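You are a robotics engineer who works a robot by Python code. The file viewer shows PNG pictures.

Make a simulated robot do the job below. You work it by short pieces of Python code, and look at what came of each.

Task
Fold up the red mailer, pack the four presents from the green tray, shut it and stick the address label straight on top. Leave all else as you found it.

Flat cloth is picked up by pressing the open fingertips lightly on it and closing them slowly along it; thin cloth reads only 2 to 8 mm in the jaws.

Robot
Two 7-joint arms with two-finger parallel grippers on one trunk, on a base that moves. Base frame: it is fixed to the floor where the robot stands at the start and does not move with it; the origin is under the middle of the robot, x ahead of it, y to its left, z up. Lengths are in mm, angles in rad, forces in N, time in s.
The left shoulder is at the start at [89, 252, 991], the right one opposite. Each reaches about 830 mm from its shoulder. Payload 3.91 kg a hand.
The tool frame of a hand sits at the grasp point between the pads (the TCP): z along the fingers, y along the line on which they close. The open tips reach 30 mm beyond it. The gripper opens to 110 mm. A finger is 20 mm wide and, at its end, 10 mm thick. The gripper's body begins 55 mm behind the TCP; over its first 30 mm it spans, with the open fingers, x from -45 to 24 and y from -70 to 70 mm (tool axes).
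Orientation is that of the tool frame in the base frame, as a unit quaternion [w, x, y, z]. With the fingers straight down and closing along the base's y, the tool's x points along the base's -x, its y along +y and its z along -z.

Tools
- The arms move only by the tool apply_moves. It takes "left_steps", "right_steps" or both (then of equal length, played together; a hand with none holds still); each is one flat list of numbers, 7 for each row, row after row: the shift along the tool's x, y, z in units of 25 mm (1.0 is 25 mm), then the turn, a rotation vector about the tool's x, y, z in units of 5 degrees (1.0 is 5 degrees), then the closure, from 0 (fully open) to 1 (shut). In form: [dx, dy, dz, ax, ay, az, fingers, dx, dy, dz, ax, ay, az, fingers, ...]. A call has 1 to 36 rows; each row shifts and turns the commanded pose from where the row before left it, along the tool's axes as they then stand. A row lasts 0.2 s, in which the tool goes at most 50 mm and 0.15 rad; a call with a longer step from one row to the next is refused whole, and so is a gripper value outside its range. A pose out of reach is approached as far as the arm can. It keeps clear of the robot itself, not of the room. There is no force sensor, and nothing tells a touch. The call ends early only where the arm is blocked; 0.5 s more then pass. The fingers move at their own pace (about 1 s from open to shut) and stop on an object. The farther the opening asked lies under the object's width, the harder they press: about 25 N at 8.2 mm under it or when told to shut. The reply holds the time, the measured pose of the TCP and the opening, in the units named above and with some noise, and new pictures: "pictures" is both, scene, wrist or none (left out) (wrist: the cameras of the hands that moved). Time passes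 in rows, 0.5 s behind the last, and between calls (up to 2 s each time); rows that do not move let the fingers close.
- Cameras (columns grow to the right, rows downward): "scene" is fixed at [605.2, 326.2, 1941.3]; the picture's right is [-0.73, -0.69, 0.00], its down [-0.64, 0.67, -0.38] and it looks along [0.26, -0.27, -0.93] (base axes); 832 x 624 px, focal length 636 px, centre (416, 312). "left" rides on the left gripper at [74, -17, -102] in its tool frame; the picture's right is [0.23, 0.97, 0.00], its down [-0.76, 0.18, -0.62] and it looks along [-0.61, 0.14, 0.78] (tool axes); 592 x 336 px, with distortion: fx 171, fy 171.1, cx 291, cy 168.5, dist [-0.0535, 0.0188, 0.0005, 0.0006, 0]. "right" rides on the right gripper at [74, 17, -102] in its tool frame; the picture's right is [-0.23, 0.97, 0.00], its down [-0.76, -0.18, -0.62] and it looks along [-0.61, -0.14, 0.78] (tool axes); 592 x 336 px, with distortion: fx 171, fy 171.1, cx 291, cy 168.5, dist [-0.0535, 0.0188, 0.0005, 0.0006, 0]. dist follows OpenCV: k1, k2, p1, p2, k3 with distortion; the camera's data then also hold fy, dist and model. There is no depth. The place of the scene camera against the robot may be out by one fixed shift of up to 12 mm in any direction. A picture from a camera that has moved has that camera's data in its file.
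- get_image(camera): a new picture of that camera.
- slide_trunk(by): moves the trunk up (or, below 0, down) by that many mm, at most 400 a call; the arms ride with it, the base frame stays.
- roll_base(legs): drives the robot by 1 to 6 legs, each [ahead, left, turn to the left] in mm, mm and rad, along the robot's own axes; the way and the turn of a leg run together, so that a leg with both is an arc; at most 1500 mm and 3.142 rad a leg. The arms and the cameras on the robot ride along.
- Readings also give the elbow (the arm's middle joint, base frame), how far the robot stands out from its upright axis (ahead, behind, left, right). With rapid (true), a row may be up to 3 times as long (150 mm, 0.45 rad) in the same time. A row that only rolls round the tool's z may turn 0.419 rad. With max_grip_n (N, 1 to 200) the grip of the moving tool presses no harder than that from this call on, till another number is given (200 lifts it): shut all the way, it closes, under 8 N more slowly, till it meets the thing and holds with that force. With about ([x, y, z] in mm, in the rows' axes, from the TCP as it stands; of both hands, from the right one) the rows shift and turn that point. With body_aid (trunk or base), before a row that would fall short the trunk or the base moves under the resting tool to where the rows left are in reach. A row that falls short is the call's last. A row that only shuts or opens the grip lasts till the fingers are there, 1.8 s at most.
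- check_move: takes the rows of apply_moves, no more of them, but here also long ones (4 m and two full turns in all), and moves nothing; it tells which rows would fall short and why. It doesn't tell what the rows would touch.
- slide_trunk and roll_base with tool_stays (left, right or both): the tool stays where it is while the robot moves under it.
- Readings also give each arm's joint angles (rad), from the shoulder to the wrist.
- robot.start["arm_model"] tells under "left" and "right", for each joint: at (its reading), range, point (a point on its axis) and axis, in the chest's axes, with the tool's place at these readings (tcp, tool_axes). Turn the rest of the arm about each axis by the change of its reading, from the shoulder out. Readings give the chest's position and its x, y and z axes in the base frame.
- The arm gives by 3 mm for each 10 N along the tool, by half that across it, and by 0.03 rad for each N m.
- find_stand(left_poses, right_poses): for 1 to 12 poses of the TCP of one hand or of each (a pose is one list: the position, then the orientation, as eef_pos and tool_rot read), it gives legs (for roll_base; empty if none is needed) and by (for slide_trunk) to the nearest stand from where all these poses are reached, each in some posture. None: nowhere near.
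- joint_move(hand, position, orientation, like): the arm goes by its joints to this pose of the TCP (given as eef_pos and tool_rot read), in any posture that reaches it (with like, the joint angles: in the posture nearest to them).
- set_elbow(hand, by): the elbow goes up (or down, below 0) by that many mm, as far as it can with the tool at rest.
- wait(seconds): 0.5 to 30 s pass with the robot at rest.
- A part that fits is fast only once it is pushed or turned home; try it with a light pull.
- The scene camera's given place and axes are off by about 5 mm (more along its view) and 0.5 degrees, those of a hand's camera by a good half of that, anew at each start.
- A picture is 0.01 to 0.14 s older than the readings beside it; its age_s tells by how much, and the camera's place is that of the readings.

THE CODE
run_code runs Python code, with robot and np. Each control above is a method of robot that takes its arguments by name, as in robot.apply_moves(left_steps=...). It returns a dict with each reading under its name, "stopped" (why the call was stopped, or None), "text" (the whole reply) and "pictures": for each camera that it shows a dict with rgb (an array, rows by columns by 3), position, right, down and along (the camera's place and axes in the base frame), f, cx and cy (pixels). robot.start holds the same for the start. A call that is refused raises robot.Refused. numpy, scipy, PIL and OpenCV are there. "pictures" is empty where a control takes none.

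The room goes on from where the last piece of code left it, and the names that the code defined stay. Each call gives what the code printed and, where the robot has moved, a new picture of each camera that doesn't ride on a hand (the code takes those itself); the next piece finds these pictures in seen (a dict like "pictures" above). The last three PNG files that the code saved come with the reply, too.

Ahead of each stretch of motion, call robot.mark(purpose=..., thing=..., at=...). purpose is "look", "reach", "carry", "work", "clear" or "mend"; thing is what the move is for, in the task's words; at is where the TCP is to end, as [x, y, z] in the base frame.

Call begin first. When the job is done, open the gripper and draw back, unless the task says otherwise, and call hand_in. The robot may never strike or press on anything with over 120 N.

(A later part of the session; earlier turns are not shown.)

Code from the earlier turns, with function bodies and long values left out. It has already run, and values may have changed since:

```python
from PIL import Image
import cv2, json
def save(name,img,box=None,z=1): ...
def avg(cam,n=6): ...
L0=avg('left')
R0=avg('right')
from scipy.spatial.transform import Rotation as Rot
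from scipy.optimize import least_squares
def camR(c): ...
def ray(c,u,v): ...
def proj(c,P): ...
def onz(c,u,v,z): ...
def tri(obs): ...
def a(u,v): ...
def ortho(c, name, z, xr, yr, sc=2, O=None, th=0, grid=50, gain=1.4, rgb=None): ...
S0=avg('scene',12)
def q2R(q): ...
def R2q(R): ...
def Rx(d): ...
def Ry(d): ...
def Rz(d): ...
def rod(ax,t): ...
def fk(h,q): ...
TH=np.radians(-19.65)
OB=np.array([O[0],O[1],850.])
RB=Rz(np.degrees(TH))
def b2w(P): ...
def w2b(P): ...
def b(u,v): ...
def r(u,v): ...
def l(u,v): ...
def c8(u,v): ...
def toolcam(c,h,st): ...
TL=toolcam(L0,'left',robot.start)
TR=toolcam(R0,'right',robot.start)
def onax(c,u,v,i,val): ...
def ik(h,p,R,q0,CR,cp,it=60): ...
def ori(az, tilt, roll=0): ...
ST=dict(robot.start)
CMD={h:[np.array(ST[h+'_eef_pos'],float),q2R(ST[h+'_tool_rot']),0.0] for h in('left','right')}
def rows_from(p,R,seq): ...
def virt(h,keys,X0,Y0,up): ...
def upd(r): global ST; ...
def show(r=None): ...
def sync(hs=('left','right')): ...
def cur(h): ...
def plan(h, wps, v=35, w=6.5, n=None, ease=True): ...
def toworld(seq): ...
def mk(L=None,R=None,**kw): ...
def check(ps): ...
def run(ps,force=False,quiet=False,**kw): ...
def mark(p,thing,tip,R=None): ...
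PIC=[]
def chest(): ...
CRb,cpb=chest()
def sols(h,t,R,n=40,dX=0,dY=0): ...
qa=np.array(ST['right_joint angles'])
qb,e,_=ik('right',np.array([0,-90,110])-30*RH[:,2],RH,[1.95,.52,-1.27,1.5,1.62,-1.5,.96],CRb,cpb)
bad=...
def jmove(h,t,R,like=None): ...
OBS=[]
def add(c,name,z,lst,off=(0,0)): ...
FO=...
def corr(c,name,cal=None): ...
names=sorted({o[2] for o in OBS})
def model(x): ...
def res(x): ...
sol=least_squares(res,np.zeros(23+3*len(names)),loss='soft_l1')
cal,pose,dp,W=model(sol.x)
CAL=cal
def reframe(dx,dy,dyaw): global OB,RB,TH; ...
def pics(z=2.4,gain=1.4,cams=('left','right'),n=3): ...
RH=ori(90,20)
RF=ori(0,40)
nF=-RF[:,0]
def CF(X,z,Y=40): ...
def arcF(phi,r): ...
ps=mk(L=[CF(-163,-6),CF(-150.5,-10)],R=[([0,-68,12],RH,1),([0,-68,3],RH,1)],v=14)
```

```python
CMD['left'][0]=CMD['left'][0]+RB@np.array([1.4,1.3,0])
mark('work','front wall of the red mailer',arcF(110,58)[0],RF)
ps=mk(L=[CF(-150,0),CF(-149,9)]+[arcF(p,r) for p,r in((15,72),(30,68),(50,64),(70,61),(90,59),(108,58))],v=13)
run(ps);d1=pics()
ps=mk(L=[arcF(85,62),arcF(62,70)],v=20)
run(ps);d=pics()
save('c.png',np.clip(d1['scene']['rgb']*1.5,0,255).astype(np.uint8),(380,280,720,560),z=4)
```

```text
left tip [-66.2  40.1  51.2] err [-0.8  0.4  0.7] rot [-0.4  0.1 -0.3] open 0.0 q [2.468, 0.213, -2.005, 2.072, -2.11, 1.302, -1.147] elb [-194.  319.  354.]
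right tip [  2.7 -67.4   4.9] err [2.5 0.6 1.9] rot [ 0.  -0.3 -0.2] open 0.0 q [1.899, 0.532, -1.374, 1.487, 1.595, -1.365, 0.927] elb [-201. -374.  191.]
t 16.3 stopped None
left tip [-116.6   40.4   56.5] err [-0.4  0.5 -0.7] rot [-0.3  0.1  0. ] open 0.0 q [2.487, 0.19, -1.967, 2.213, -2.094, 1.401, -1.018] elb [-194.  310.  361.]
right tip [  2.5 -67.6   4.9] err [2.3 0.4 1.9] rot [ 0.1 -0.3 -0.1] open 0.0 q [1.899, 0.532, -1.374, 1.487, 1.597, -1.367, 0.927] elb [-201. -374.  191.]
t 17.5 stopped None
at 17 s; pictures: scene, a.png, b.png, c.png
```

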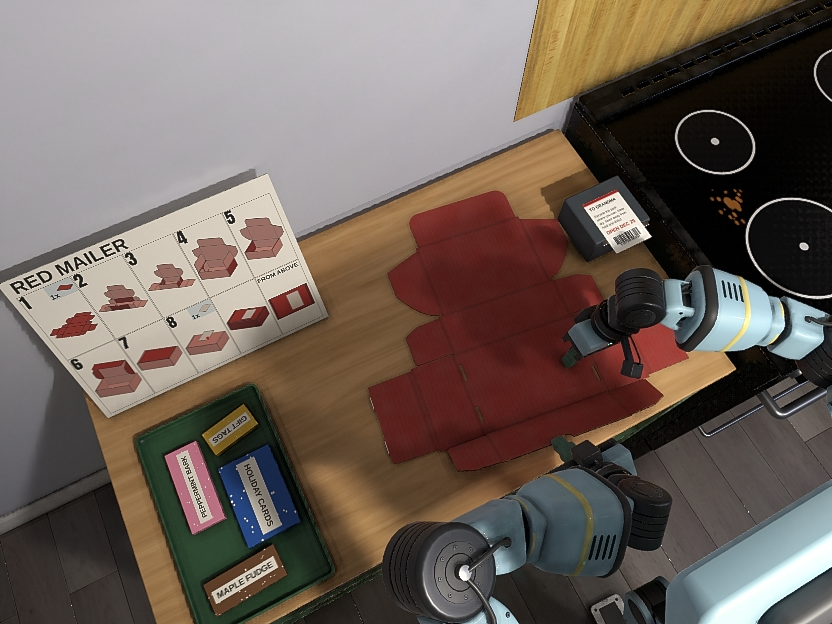

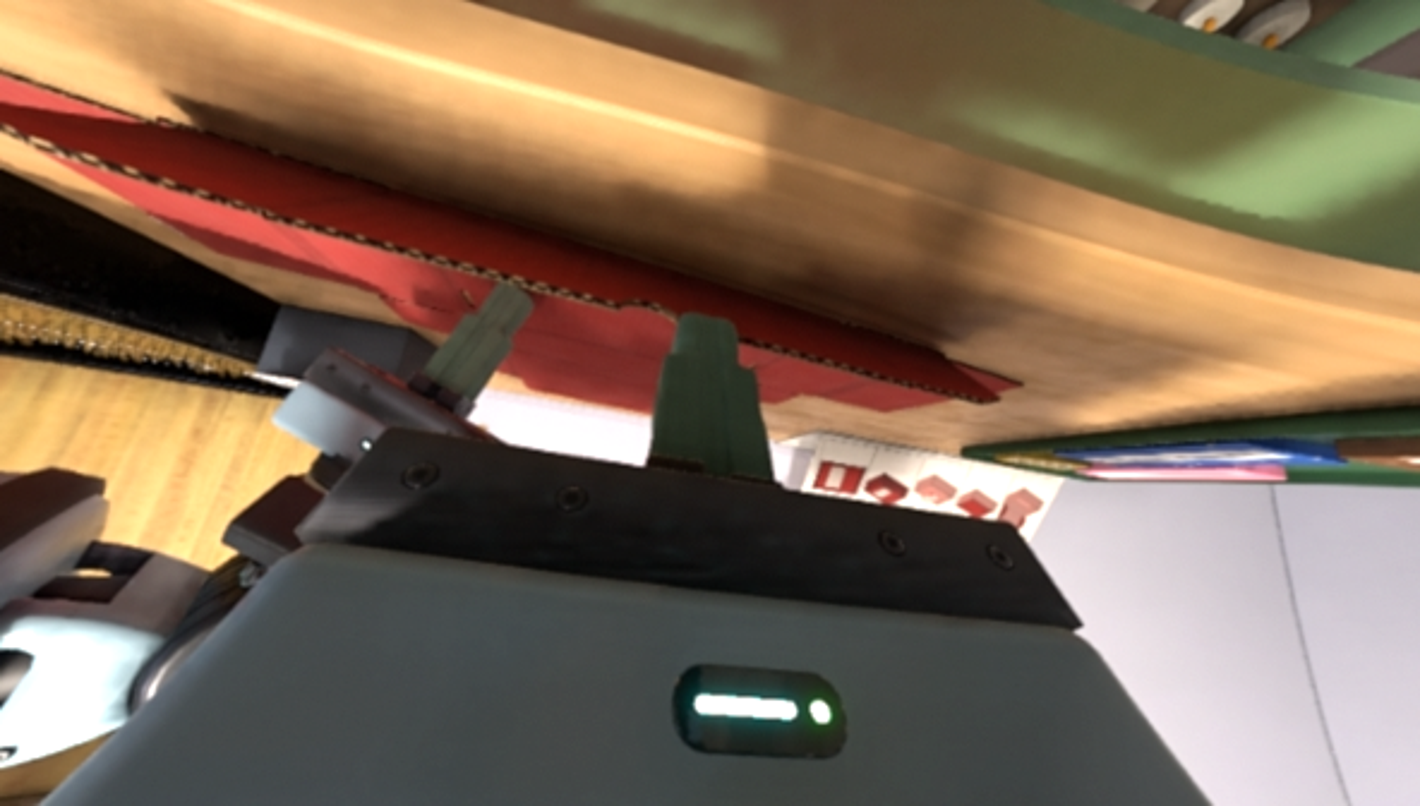

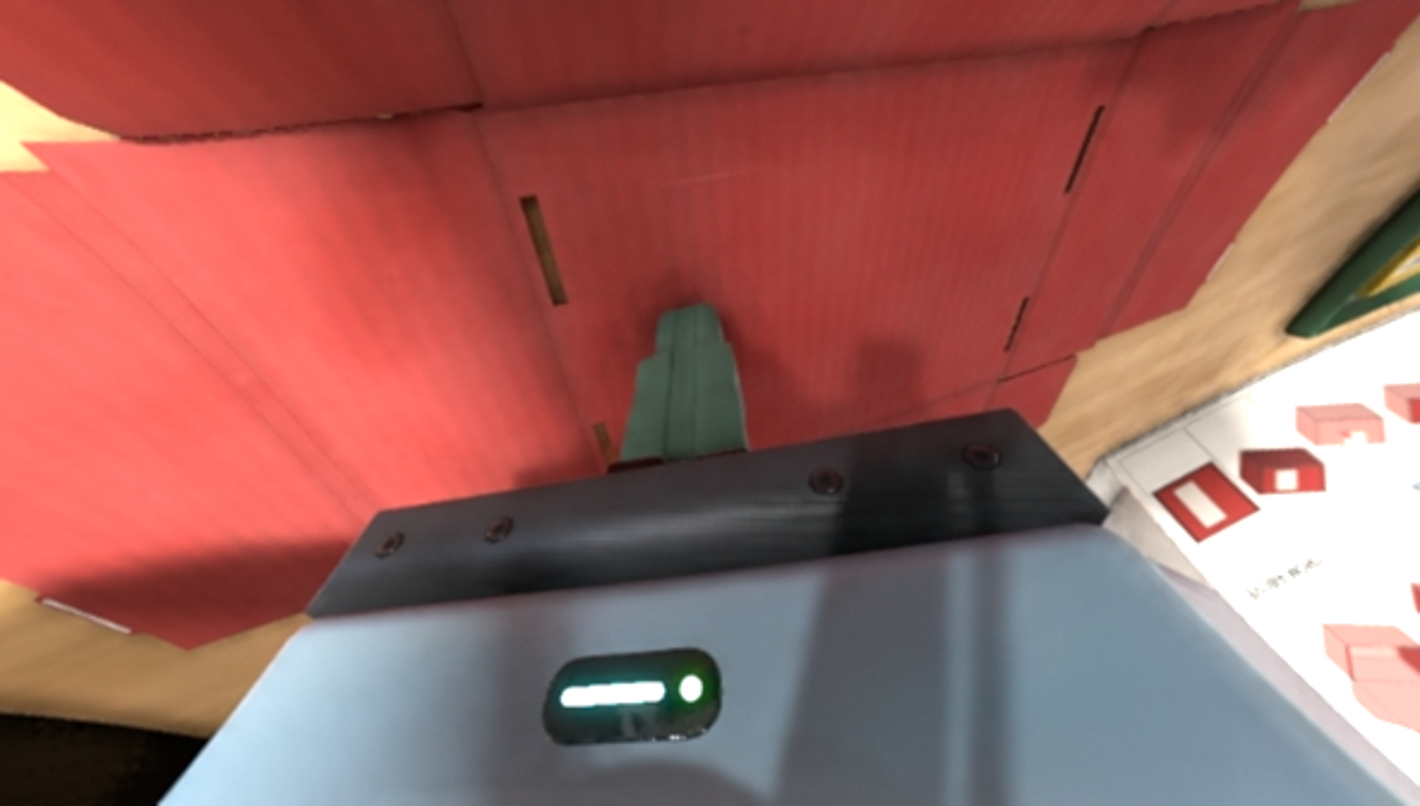

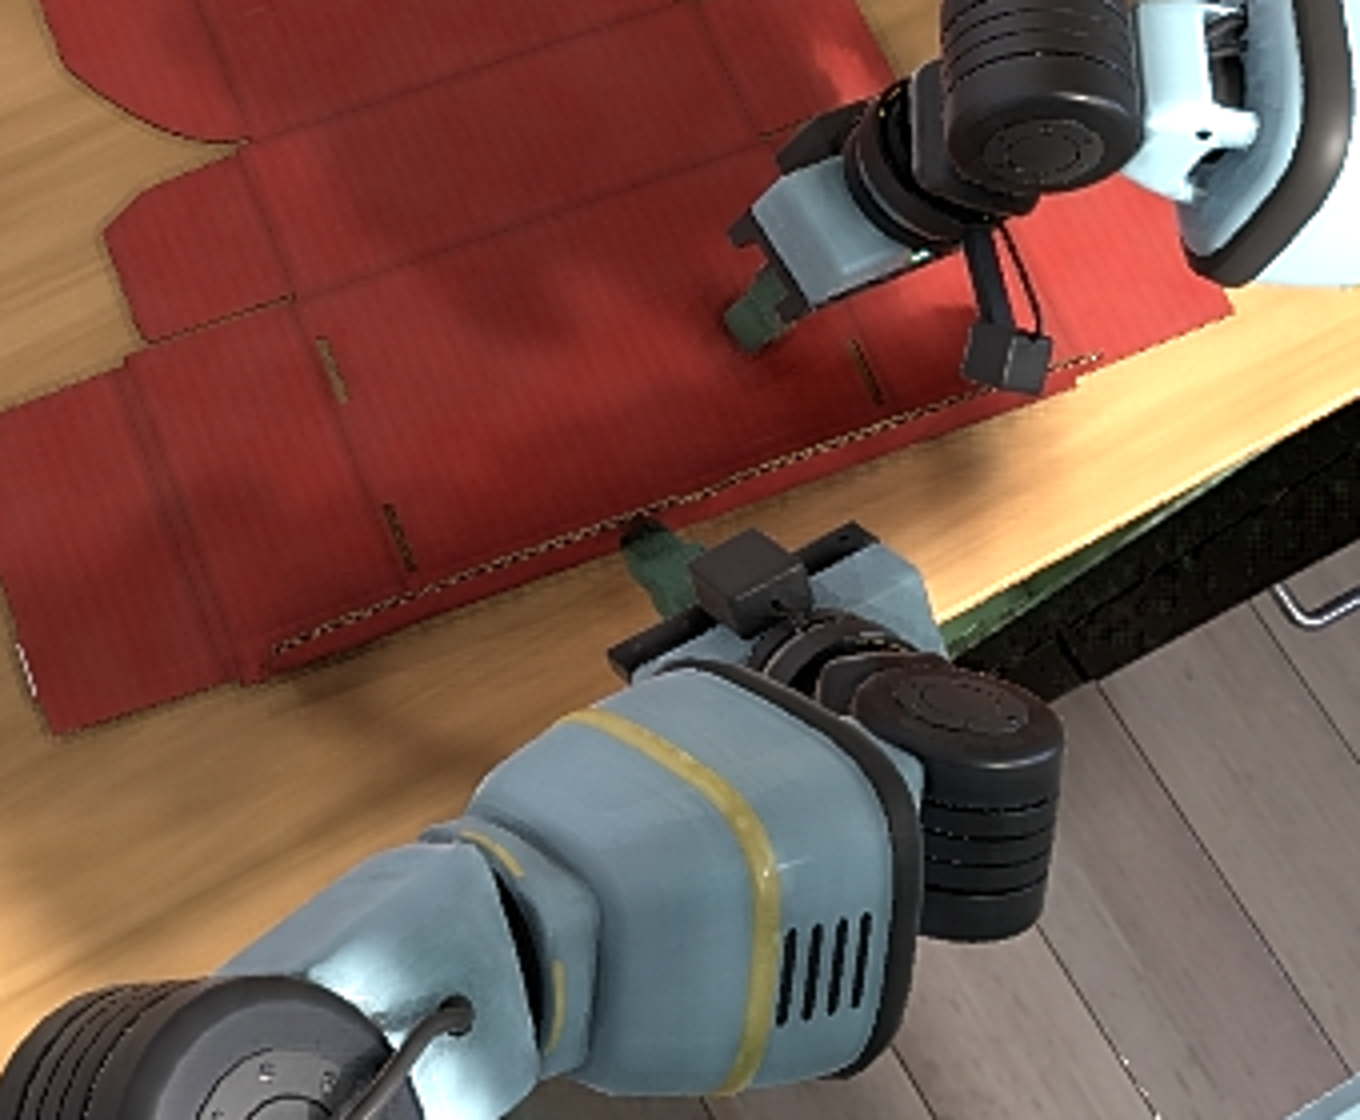

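```python
BOX=dict(x=0,y=0,yaw=0,z=0,pitch=0,roll=0,F=0,B=0,lid=0,tuck=0,eFL=0,eFR=0,eBL=0,eBR=0,wL=0,wR=0,oL=0,oR=0,sL=0,sR=0,iL=0,iR=0)
def T(R=np.eye(3),t=(0,0,0)):
    M=np.eye(4);M[:3,:3]=R;M[:3,3]=t;return M
def hinge(p,ax,deg):
    R=rod(np.array(ax,float),np.radians(deg));p=np.array(p,float);return T(R,p-R@p)
def frames(B):
    f={};f['floor']=T(Rz(B['yaw'])@Ry(B['pitch'])@Rx(B['roll']),(B['x'],B['y'],1.6+B['z']))
    f['F']=f['floor']@hinge((-76,0,0),(0,1,0),B['F']);f['B']=f['floor']@hinge((76,0,0),(0,-1,0),B['B'])
    f['lid']=f['B']@hinge((154.5,0,0),(0,-1,0),B['lid']);f['tuck']=f['lid']@hinge((303,0,0),(0,-1,0),B['tuck'])
    for s,n in((1,'L'),(-1,'R')):
        f['eF'+n]=f['F']@hinge((0,115*s,0),(s,0,0),B['eF'+n]);f['eB'+n]=f['B']@hinge((0,115*s,0),(s,0,0),B['eB'+n])
        f['w'+n]=f['lid']@hinge((0,106.5*s,0),(s,0,0),B['w'+n])
        f['o'+n]=f['floor']@hinge((0,118*s,0),(s,0,0),B['o'+n]);f['s'+n]=f['o'+n]@hinge((0,197*s,0),(s,0,0),B['s'+n]);f['i'+n]=f['s'+n]@hinge((0,204*s,0),(s,0,0),B['i'+n])
    return f
POLY={'floor':[(-76,-118),(76,-118),(76,118),(-76,118)],'F':[(-76,-115),(-154.4,-115),(-154.4,115),(-76,115)],'B':[(76,-115),(154.5,-115),(154.5,115),(76,115)],
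'lid':[(154.5,-106.5),(303,-106.5),(303,106.5),(154.5,106.5)],'tuck':[(303,-101),(357,-101),(369,-96),(375,-84),(375,84),(369,96),(357,101),(303,101)]}
for s,n in((1,'L'),(-1,'R')):
    e=[(79,115),(79.5,182),(83,186.5),(137.3,186.5),(149,162),(152,115)]
    POLY['eB'+n]=[(x,y*s) for x,y in e];POLY['eF'+n]=[(-x,y*s) for x,y in e]
    POLY['w'+n]=[(x,y*s) for x,y in[(157,106.5),(160,120),(168,135),(181,149),(198,162),(220,176),(272,176),(297,106.5)]]
    POLY['o'+n]=[(x,y*s) for x,y in[(-77,118),(-77,197),(77,197),(77,118)]];POLY['s'+n]=[(x,y*s) for x,y in[(-73,197),(-73,204),(73,204),(73,197)]]
    POLY['i'+n]=[(x,y*s) for x,y in[(-73,204),(-70,280.5),(-53,280.5),(-52,283.5),(-28,283.5),(-27,280.5),(27,280.5),(28,283.5),(52,283.5),(53,280.5),(70,280.5),(73,204)]]
def bp(B,panel,x,y,z=0,f=None): return ((f or frames(B))[panel]@np.array([x,y,z,1.]))[:3]
def overlay(c,B,name,box=None,z=2.4,gain=1.5,extra=(),draw=True):
    H,Wd=c['rgb'].shape[:2];box=box or (0,0,Wd,H)
    im=np.array(Image.fromarray(np.clip(c['rgb']*gain,0,255).astype(np.uint8)).crop(box).resize((int((box[2]-box[0])*z),int((box[3]-box[1])*z)),Image.BICUBIC))
    f=frames(B);M=camR(c)
    def line(a,b_,col):
        P=b2w(np.linspace(a,b_,14));q=(P-c['position'])@M;ok=(q[:,2]>10)&(np.hypot(q[:,0],q[:,1])<2.1*q[:,2])
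        uv=(proj(c,P)-box[:2])*z-.5
        for i in range(13):
            if ok[i] and ok[i+1]: cv2.line(im,tuple((uv[i]*8).astype(int).tolist()),tuple((uv[i+1]*8).astype(int).tolist()),col,1,cv2.LINE_AA,3)
    if draw:
      for k,pl in POLY.items():
        P=[bp(B,k,x,y,0,f) for x,y in pl]
        for a_,b_ in zip(P,P[1:]+P[:1]): line(a_,b_,(0,255,255))
    for a_,b_ in extra: line(np.array(a_,float),np.array(b_,float),(255,255,0))
    Image.fromarray(im).save(name)
def fit(B,free,obs):
    # obs: (camera, panel, (x,y[,z]), (u,v))
    def rs(x):
        b_=dict(B,**dict(zip(free,x)));f=frames(b_)
        return np.concatenate([proj(c,b2w(bp(b_,pn,*(tuple(P)+(0,))[:3],f)))[0]-uv for c,pn,P,uv in obs]+[(x-np.array([B[k] for k in free]))*0.002])
    s=least_squares(rs,[B[k] for k in free],loss='soft_l1');b_=dict(B,**dict(zip(free,[float(v) for v in s.x])))
    print({k:round(b_[k],1) for k in free},'res',np.linalg.norm(s.fun[:2*len(obs)].reshape(-1,2),axis=1).round(1));return b_
def Z(u,v,z=2.4,o=(0,0)): return np.array([o[0]+u/z,o[1]+v/z])
sc,lc,rc=d['scene'],d['left'],d['right']
flat=[(rc,'floor',(-41,-111.3,1.5),Z(544,250)),(rc,'floor',(-41,111.3,1.5),Z(1085,148)),(rc,'floor',(41,111.3,1.5),Z(1017,324)),(rc,'iR',(70,-280.5,1.5),Z(189,649)),(rc,'oR',(-77,-197,1.5),Z(21,143)),(sc,'iL',(-70,280.5,1.5),(393.5,463.5)),(sc,'iL',(70,280.5,1.5),(368.5,388)),(sc,'wL',(272,176,1.5),(387.5,272))]
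BOX=fit(dict(BOX,F=50),['x','y','yaw','F'],flat+[(lc,'F',(-146,0),Z(645,303)),(lc,'eFL',(-137.3,186.5),Z(1000,400)),(sc,'eFL',(-137.3,186.5),(458,470))])
B1=fit(dict(BOX,F=90),['F'],[(d1['scene'],'eFL',(-137.3,186.5),Z(274,650,4,(380,280))),(d1['scene'],'eFR',(-137.3,-186.5),Z(1103,356,4,(380,280)))])
overlay(sc,BOX,'a.png',(350,170,720,520),4);overlay(lc,BOX,'b.png');overlay(d1['left'],B1,'c.png')
tc=toolcam(d1['scene'],'left',d1['st'])
for uv in[(748,578),(693,565),(755,530),(806,565),(750,600),(742,635)]: print([onax(tc,*Z(*uv,4,(380,280)),1,y) for y in(-20,0,20)])
```

```text
{'x': 14.6, 'y': -2.1, 'yaw': -7.6, 'F': 41.6} res [0.8 0.6 0.4 1.5 3.1 1.3 0.8 1.9 2.9 1.7 1.1]
{'F': 88.5} res [1.4 0.8]
[array([ -3.93, -20.  , -31.32]), array([-41.97,   0.  , -86.06]), array([ -80.01,   20.  , -140.8 ])]
[array([ 17.81, -20.  ,  26.27]), array([-21.67,   0.  , -32.3 ]), array([-61.16,  20.  , -90.88])]
[array([-38.16, -20.  , -55.33]), array([ -73.92,    0.  , -108.47]), array([-109.68,   20.  , -161.61])]
[array([-40.46, -20.  , -93.56]), array([ -76.07,    0.  , -144.15]), array([-111.67,   20.  , -194.75])]
[array([  9.68, -20.  , -25.46]), array([-29.27,   0.  , -80.59]), array([ -68.21,   20.  , -135.72])]
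[array([ 38.54, -20.  ,  -3.21]), array([ -2.33,   0.  , -59.83]), array([ -43.2 ,   20.  , -116.44])]
at 17 s; pictures: a.png, b.png, c.png
```

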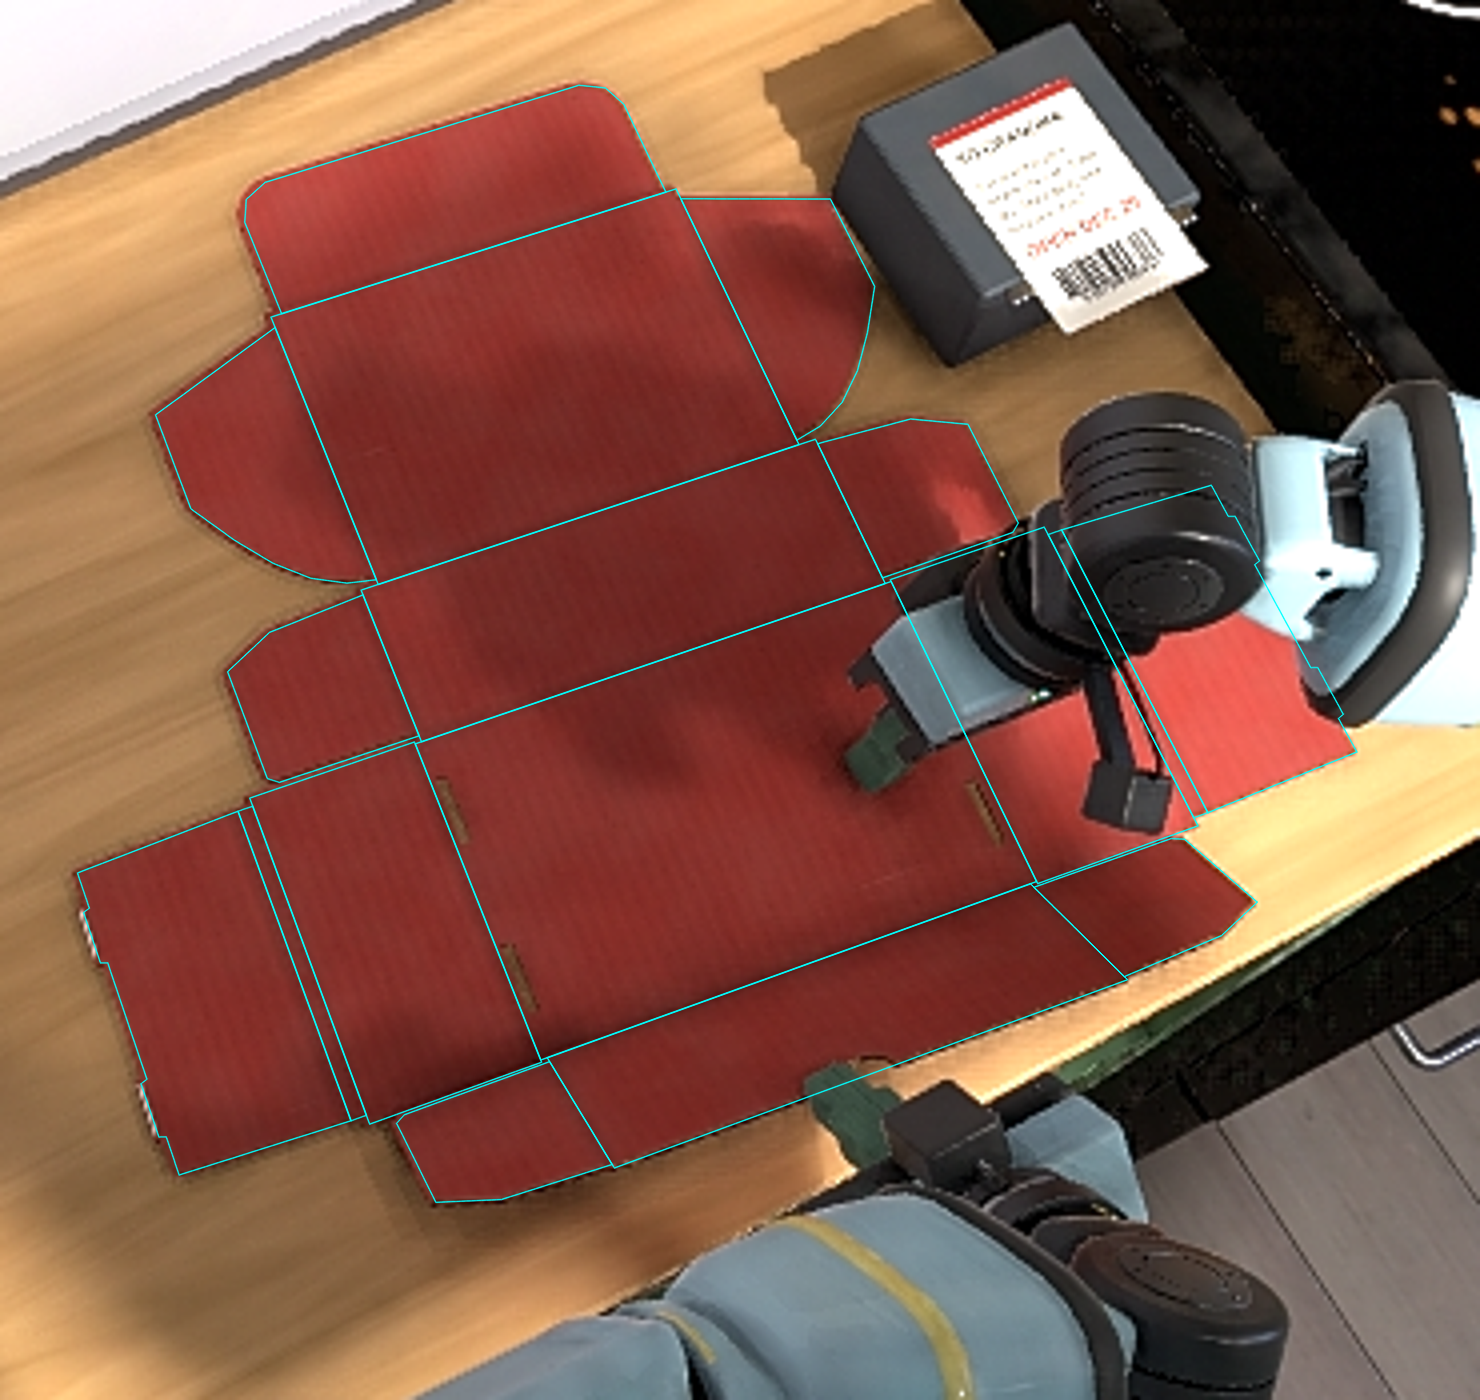

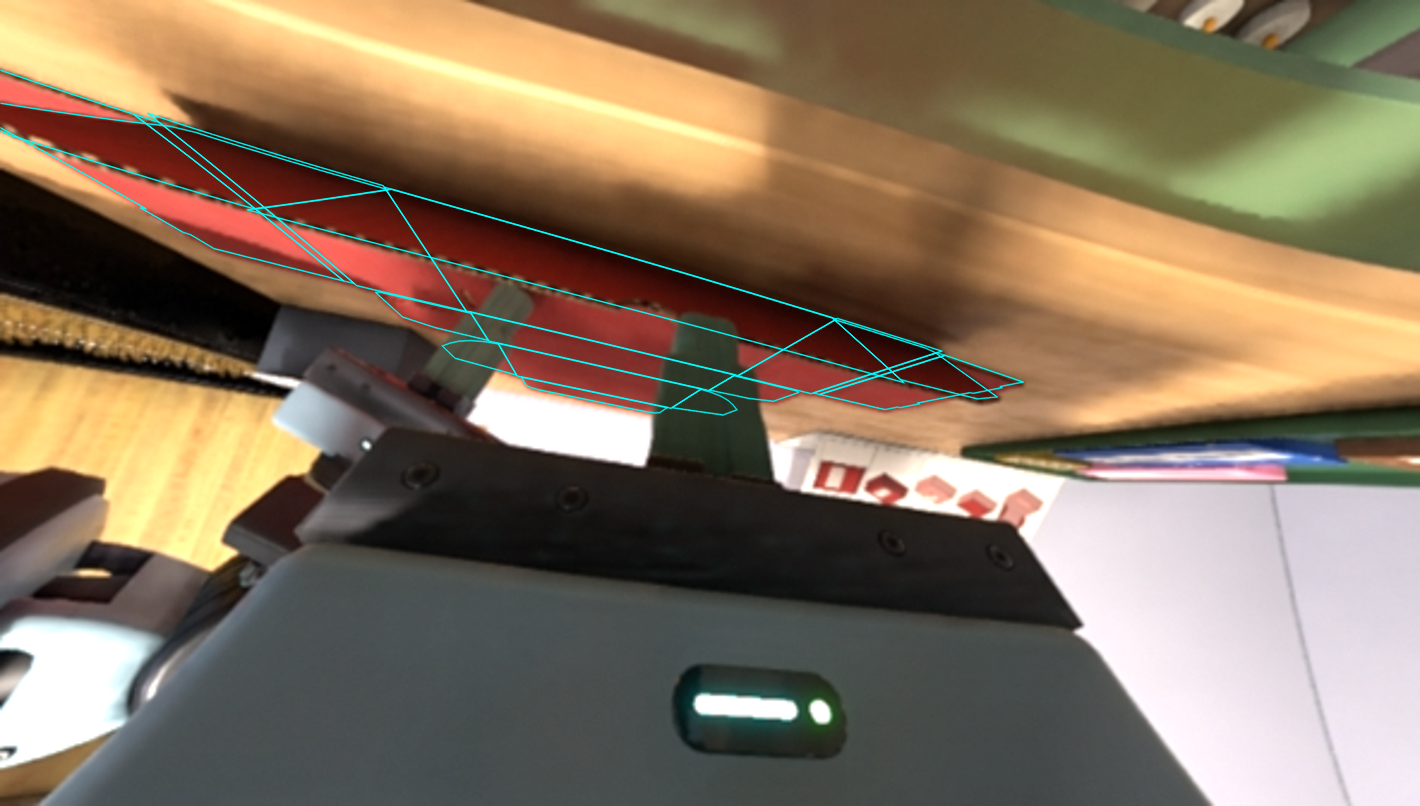

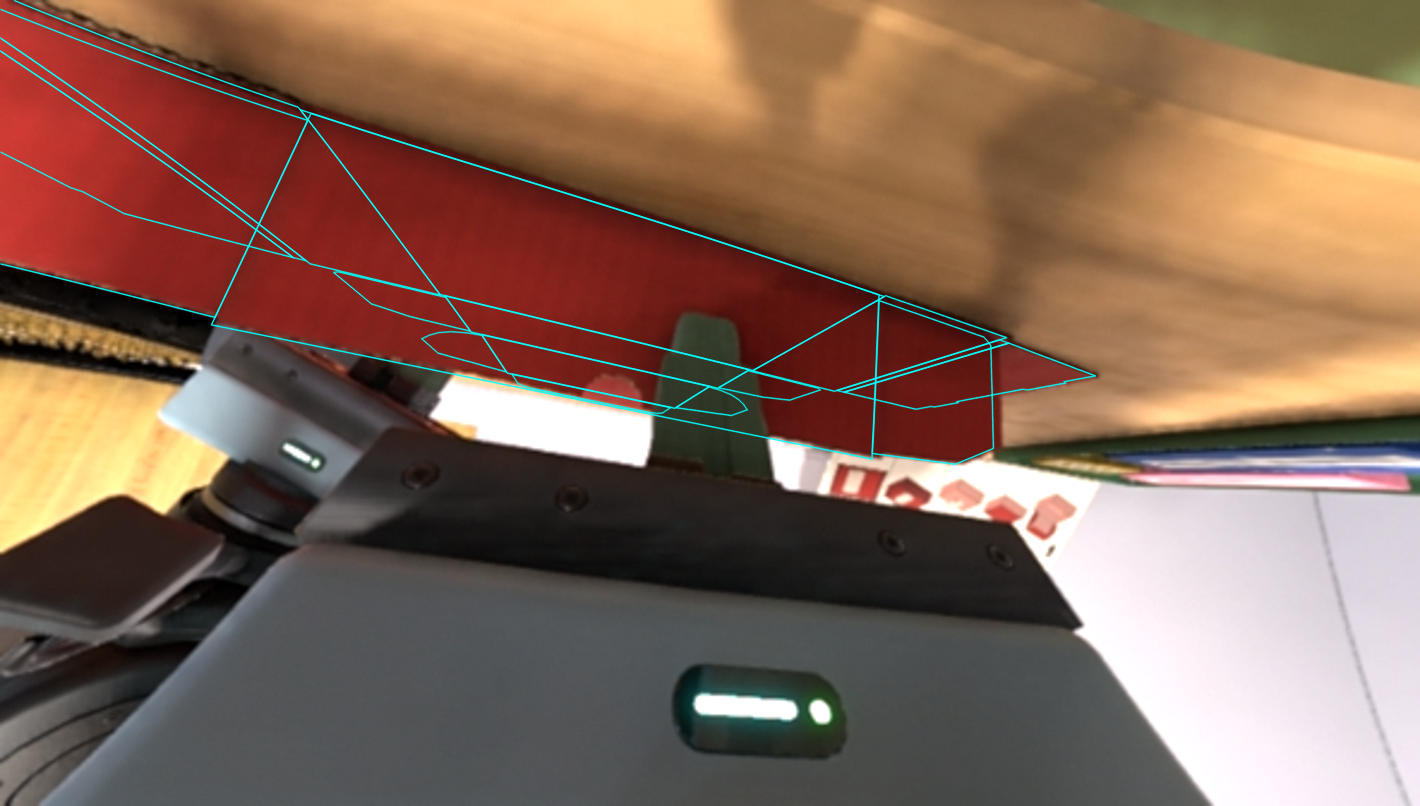

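```python
def loc(t,R,g,B=None):
    B=B or BOX;M=Rz(B['yaw']);return (M@np.array(t,float)+np.array([B['x'],B['y'],0]),M@R,g)
def touch(Q,n,R,g=1,gap=0):
    # tip pose so that the shut fingertips (19 x 19) lie against the face through Q with outward normal n
    s=9.5*abs(R[:,0]@n)+9.5*abs(R[:,1]@n)
    return (np.array(Q,float)+n*(s+gap),R,g)
def onF(al,r,Y,R,gap=0):
    a_=np.radians(al);n=np.array([-np.sin(a_),0,-np.cos(a_)]);Q=np.array([-76-r*np.cos(a_),Y,1.6+r*np.sin(a_)])+1.5*n
    return loc(*touch(Q,n,R,1,gap))
for n,o in dict(stove=[(corr(S0,'scene'),805,246),(corr(R0,'right'),170.5,147),(corr(PIC[0]['right'],'right'),187,175)]).items():
    P,e=tri(o);print(n,w2b(P),e)
print('dispenser diff',np.abs(d['scene']['rgb'][175:260,560:655].astype(float)-S0['rgb'][175:260,560:655]).mean())
RP=ori(90,15,90)
mark('mend','red mailer',loc([0,-222,2],RP,0)[0],RP)
ps=mk(L=[(np.array([-140,30,68]),RF,1),onF(28,88,5,RF),onF(32,64,0,RF)],
      R=[(np.array([0,-72,25]),RH,.85),loc([0,-205,38],RP,0),loc([0,-222,14],RP,0)])
print(len(ps['left']));run(ps);d=pics()
overlay(d['scene'],BOX,'c.png',(350,170,760,520),3.5)
```

```text
stove [ -18.54 -556.9    61.39] [0.63 0.78 0.93]
dispenser diff 9.614736842105263
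17
left tip [-120.3   14.9   26.1] err [-0.3 -0.9 -0.5] rot [-0.3 -0.   0. ] open 0.0 q [2.447, 0.143, -2.016, 2.199, -2.201, 1.33, -1.052] elb [-190.  295.  345.]
right tip [ -14.  -221.3   15.9] err [0.8 0.7 1.9] rot [ 0.2 -0.1 -0.1] open 107.5 q [1.894, 0.871, -1.325, 1.635, 1.611, -1.463, -0.688] elb [-268. -465.  199.]
t 21.2 stopped None
at 21 s; pictures: scene, a.png, b.png, c.png
```

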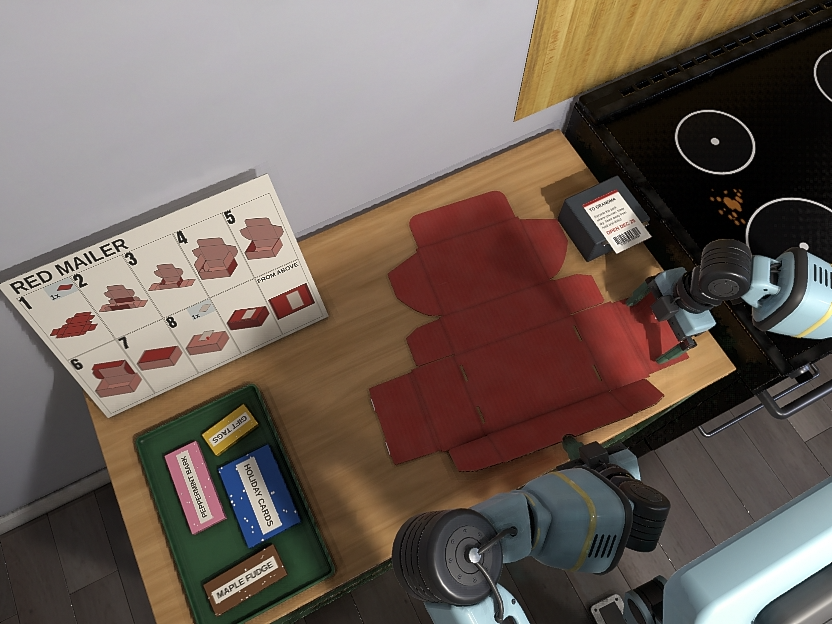

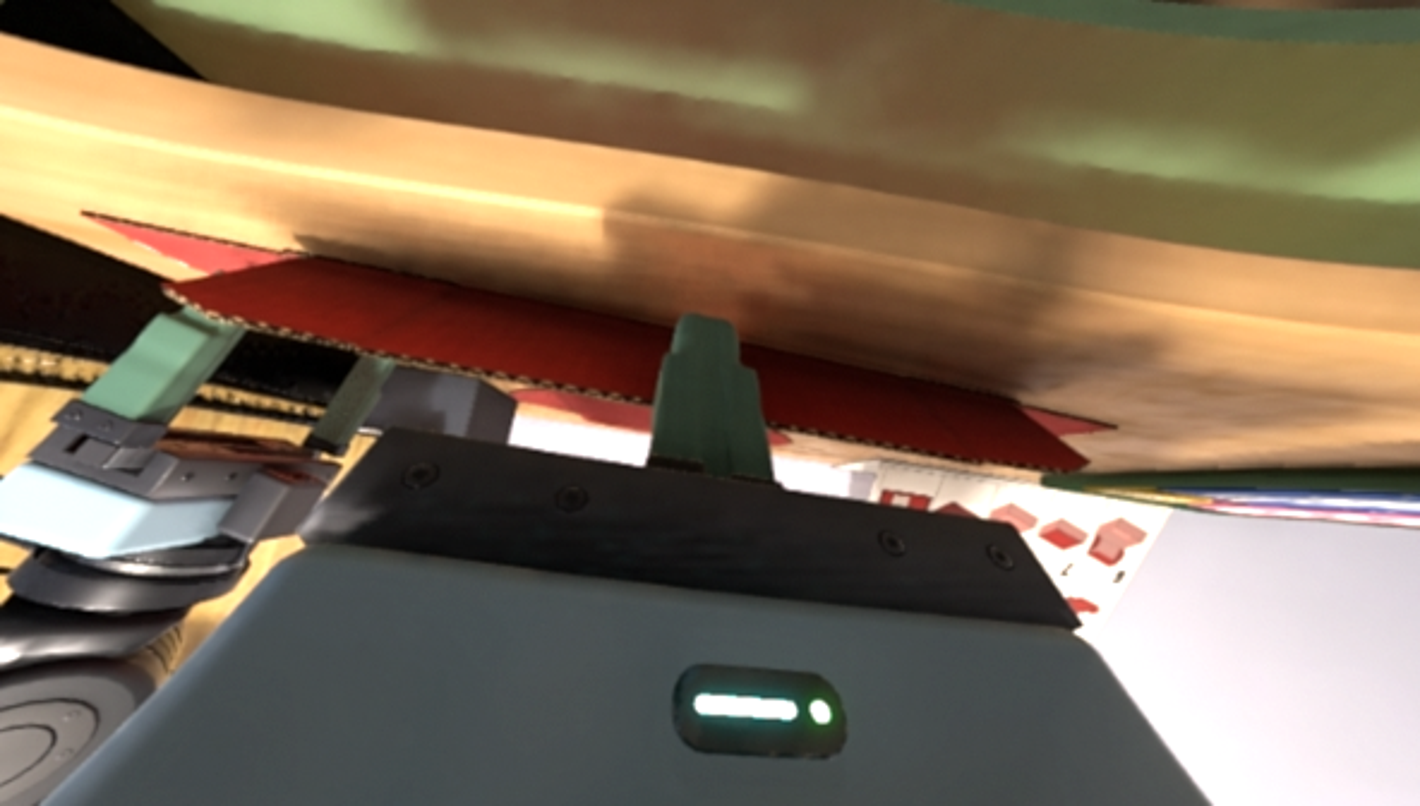

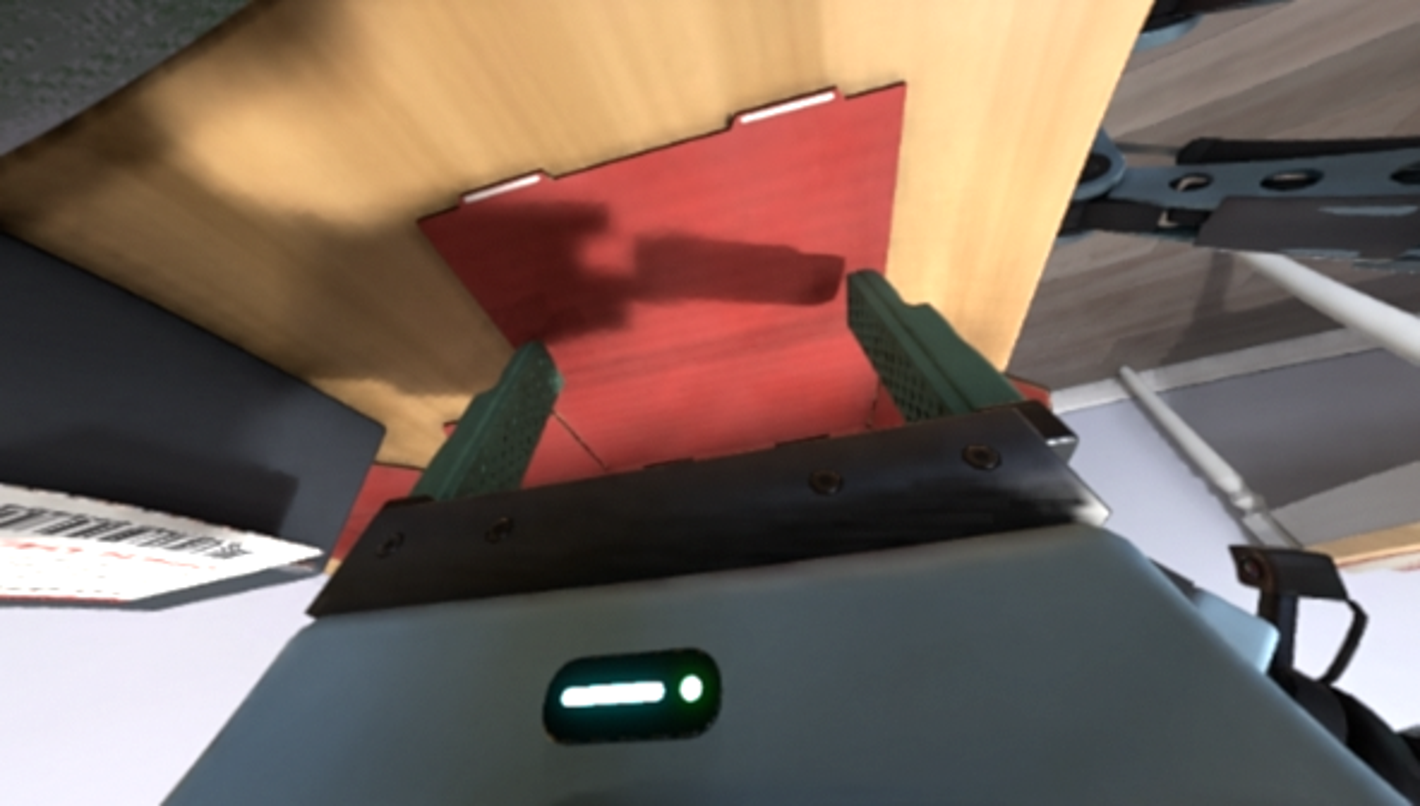

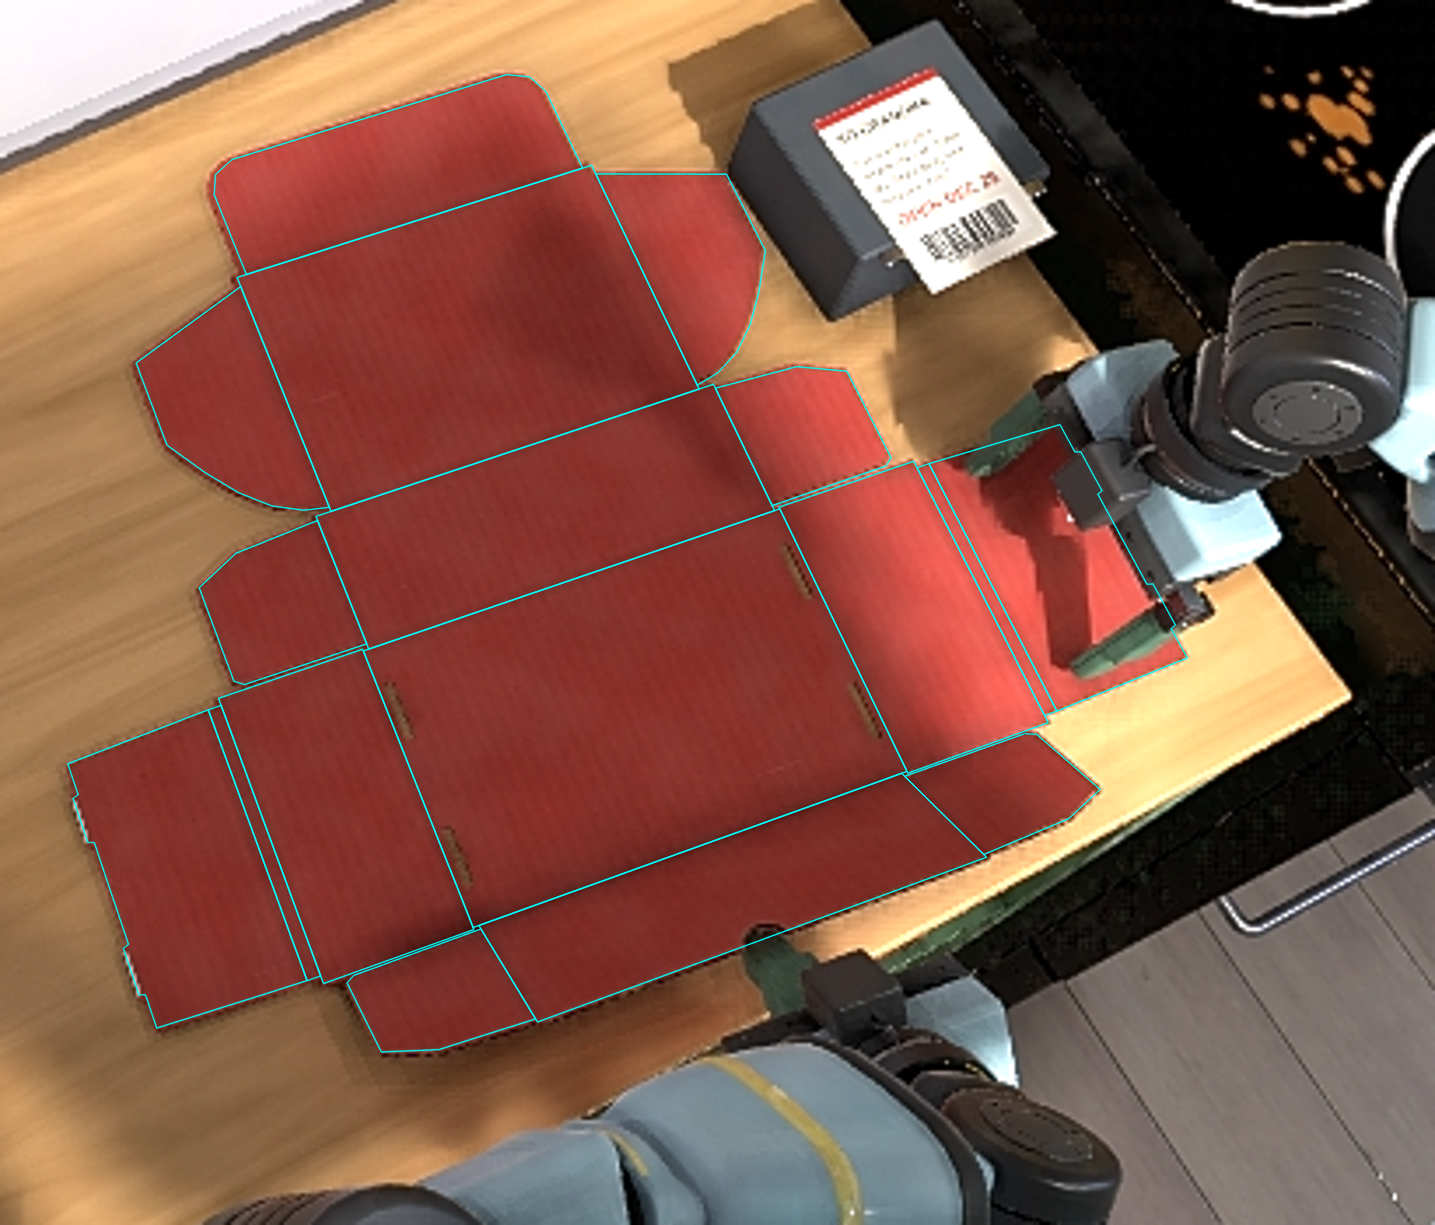

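```python
run(mk(R=[loc([0,-222,.5],RP,0)],v=8))
mark('work','front wall of the red mailer',onF(140,60,0,RF)[0],RF)
run(mk(L=[onF(a_,r_,0,RF) for a_,r_ in((45,63),(60,62),(80,61),(100,60),(120,60),(140,60))],v=16));d1=pics()
run(mk(L=[onF(120,62,0,RF),onF(100,64,0,RF),onF(80,66,0,RF),onF(66,68,0,RF)],v=25));d=pics()
overlay(d1['scene'],dict(BOX,F=140),'a.png',(350,170,760,520),3.5)
overlay(d['scene'],dict(BOX,F=80),'b.png',(350,170,760,520),3.5)
overlay(d['left'],dict(BOX,F=80),'c.png')
```

```text
left tip [-121.7   15.3   26.5] err [-1.7 -0.5 -0.2] rot [-0.3 -0.1  0. ] open 0.0 q [2.447, 0.143, -2.016, 2.199, -2.203, 1.33, -1.051] elb [-188.  296.  346.]
right tip [ -14.4 -221.     5.7] err [0.3 1.  5.2] rot [ 0.2 -0.2 -0.1] open 107.5 q [1.876, 0.869, -1.326, 1.632, 1.599, -1.447, -0.695] elb [-263. -466.  194.]
t 22.0 stopped None
left tip [-18.5   3.   43.5] err [-2.4  0.9  2.1] rot [-0.1 -0.1  0.2] open 0.0 q [2.421, 0.159, -2.012, 1.864, -2.122, 1.147, -1.358] elb [-188.  300.  339.]
right tip [ -14.1 -220.7    5.7] err [0.7 1.4 5.2] rot [-0.  -0.1 -0.2] open 109.3 q [1.869, 0.866, -1.33, 1.627, 1.593, -1.443, -0.691] elb [-266. -461.  198.]
t 24.7 stopped None
left tip [-97.2  10.8  59.6] err [ 0.5 -2.2  0.1] rot [-0.1 -0.1  0.2] open 0.0 q [2.501, 0.173, -1.974, 2.138, -2.114, 1.285, -1.159] elb [-193.  307.  363.]
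right tip [ -13.1 -223.1    4.8] err [ 1.7 -1.   4.3] rot [-0.1  0.  -0.2] open 109.3 q [1.873, 0.866, -1.33, 1.628, 1.595, -1.445, -0.691] elb [-265. -465.  199.]
t 26.7 stopped None
at 27 s; pictures: scene, a.png, b.png, c.png
```

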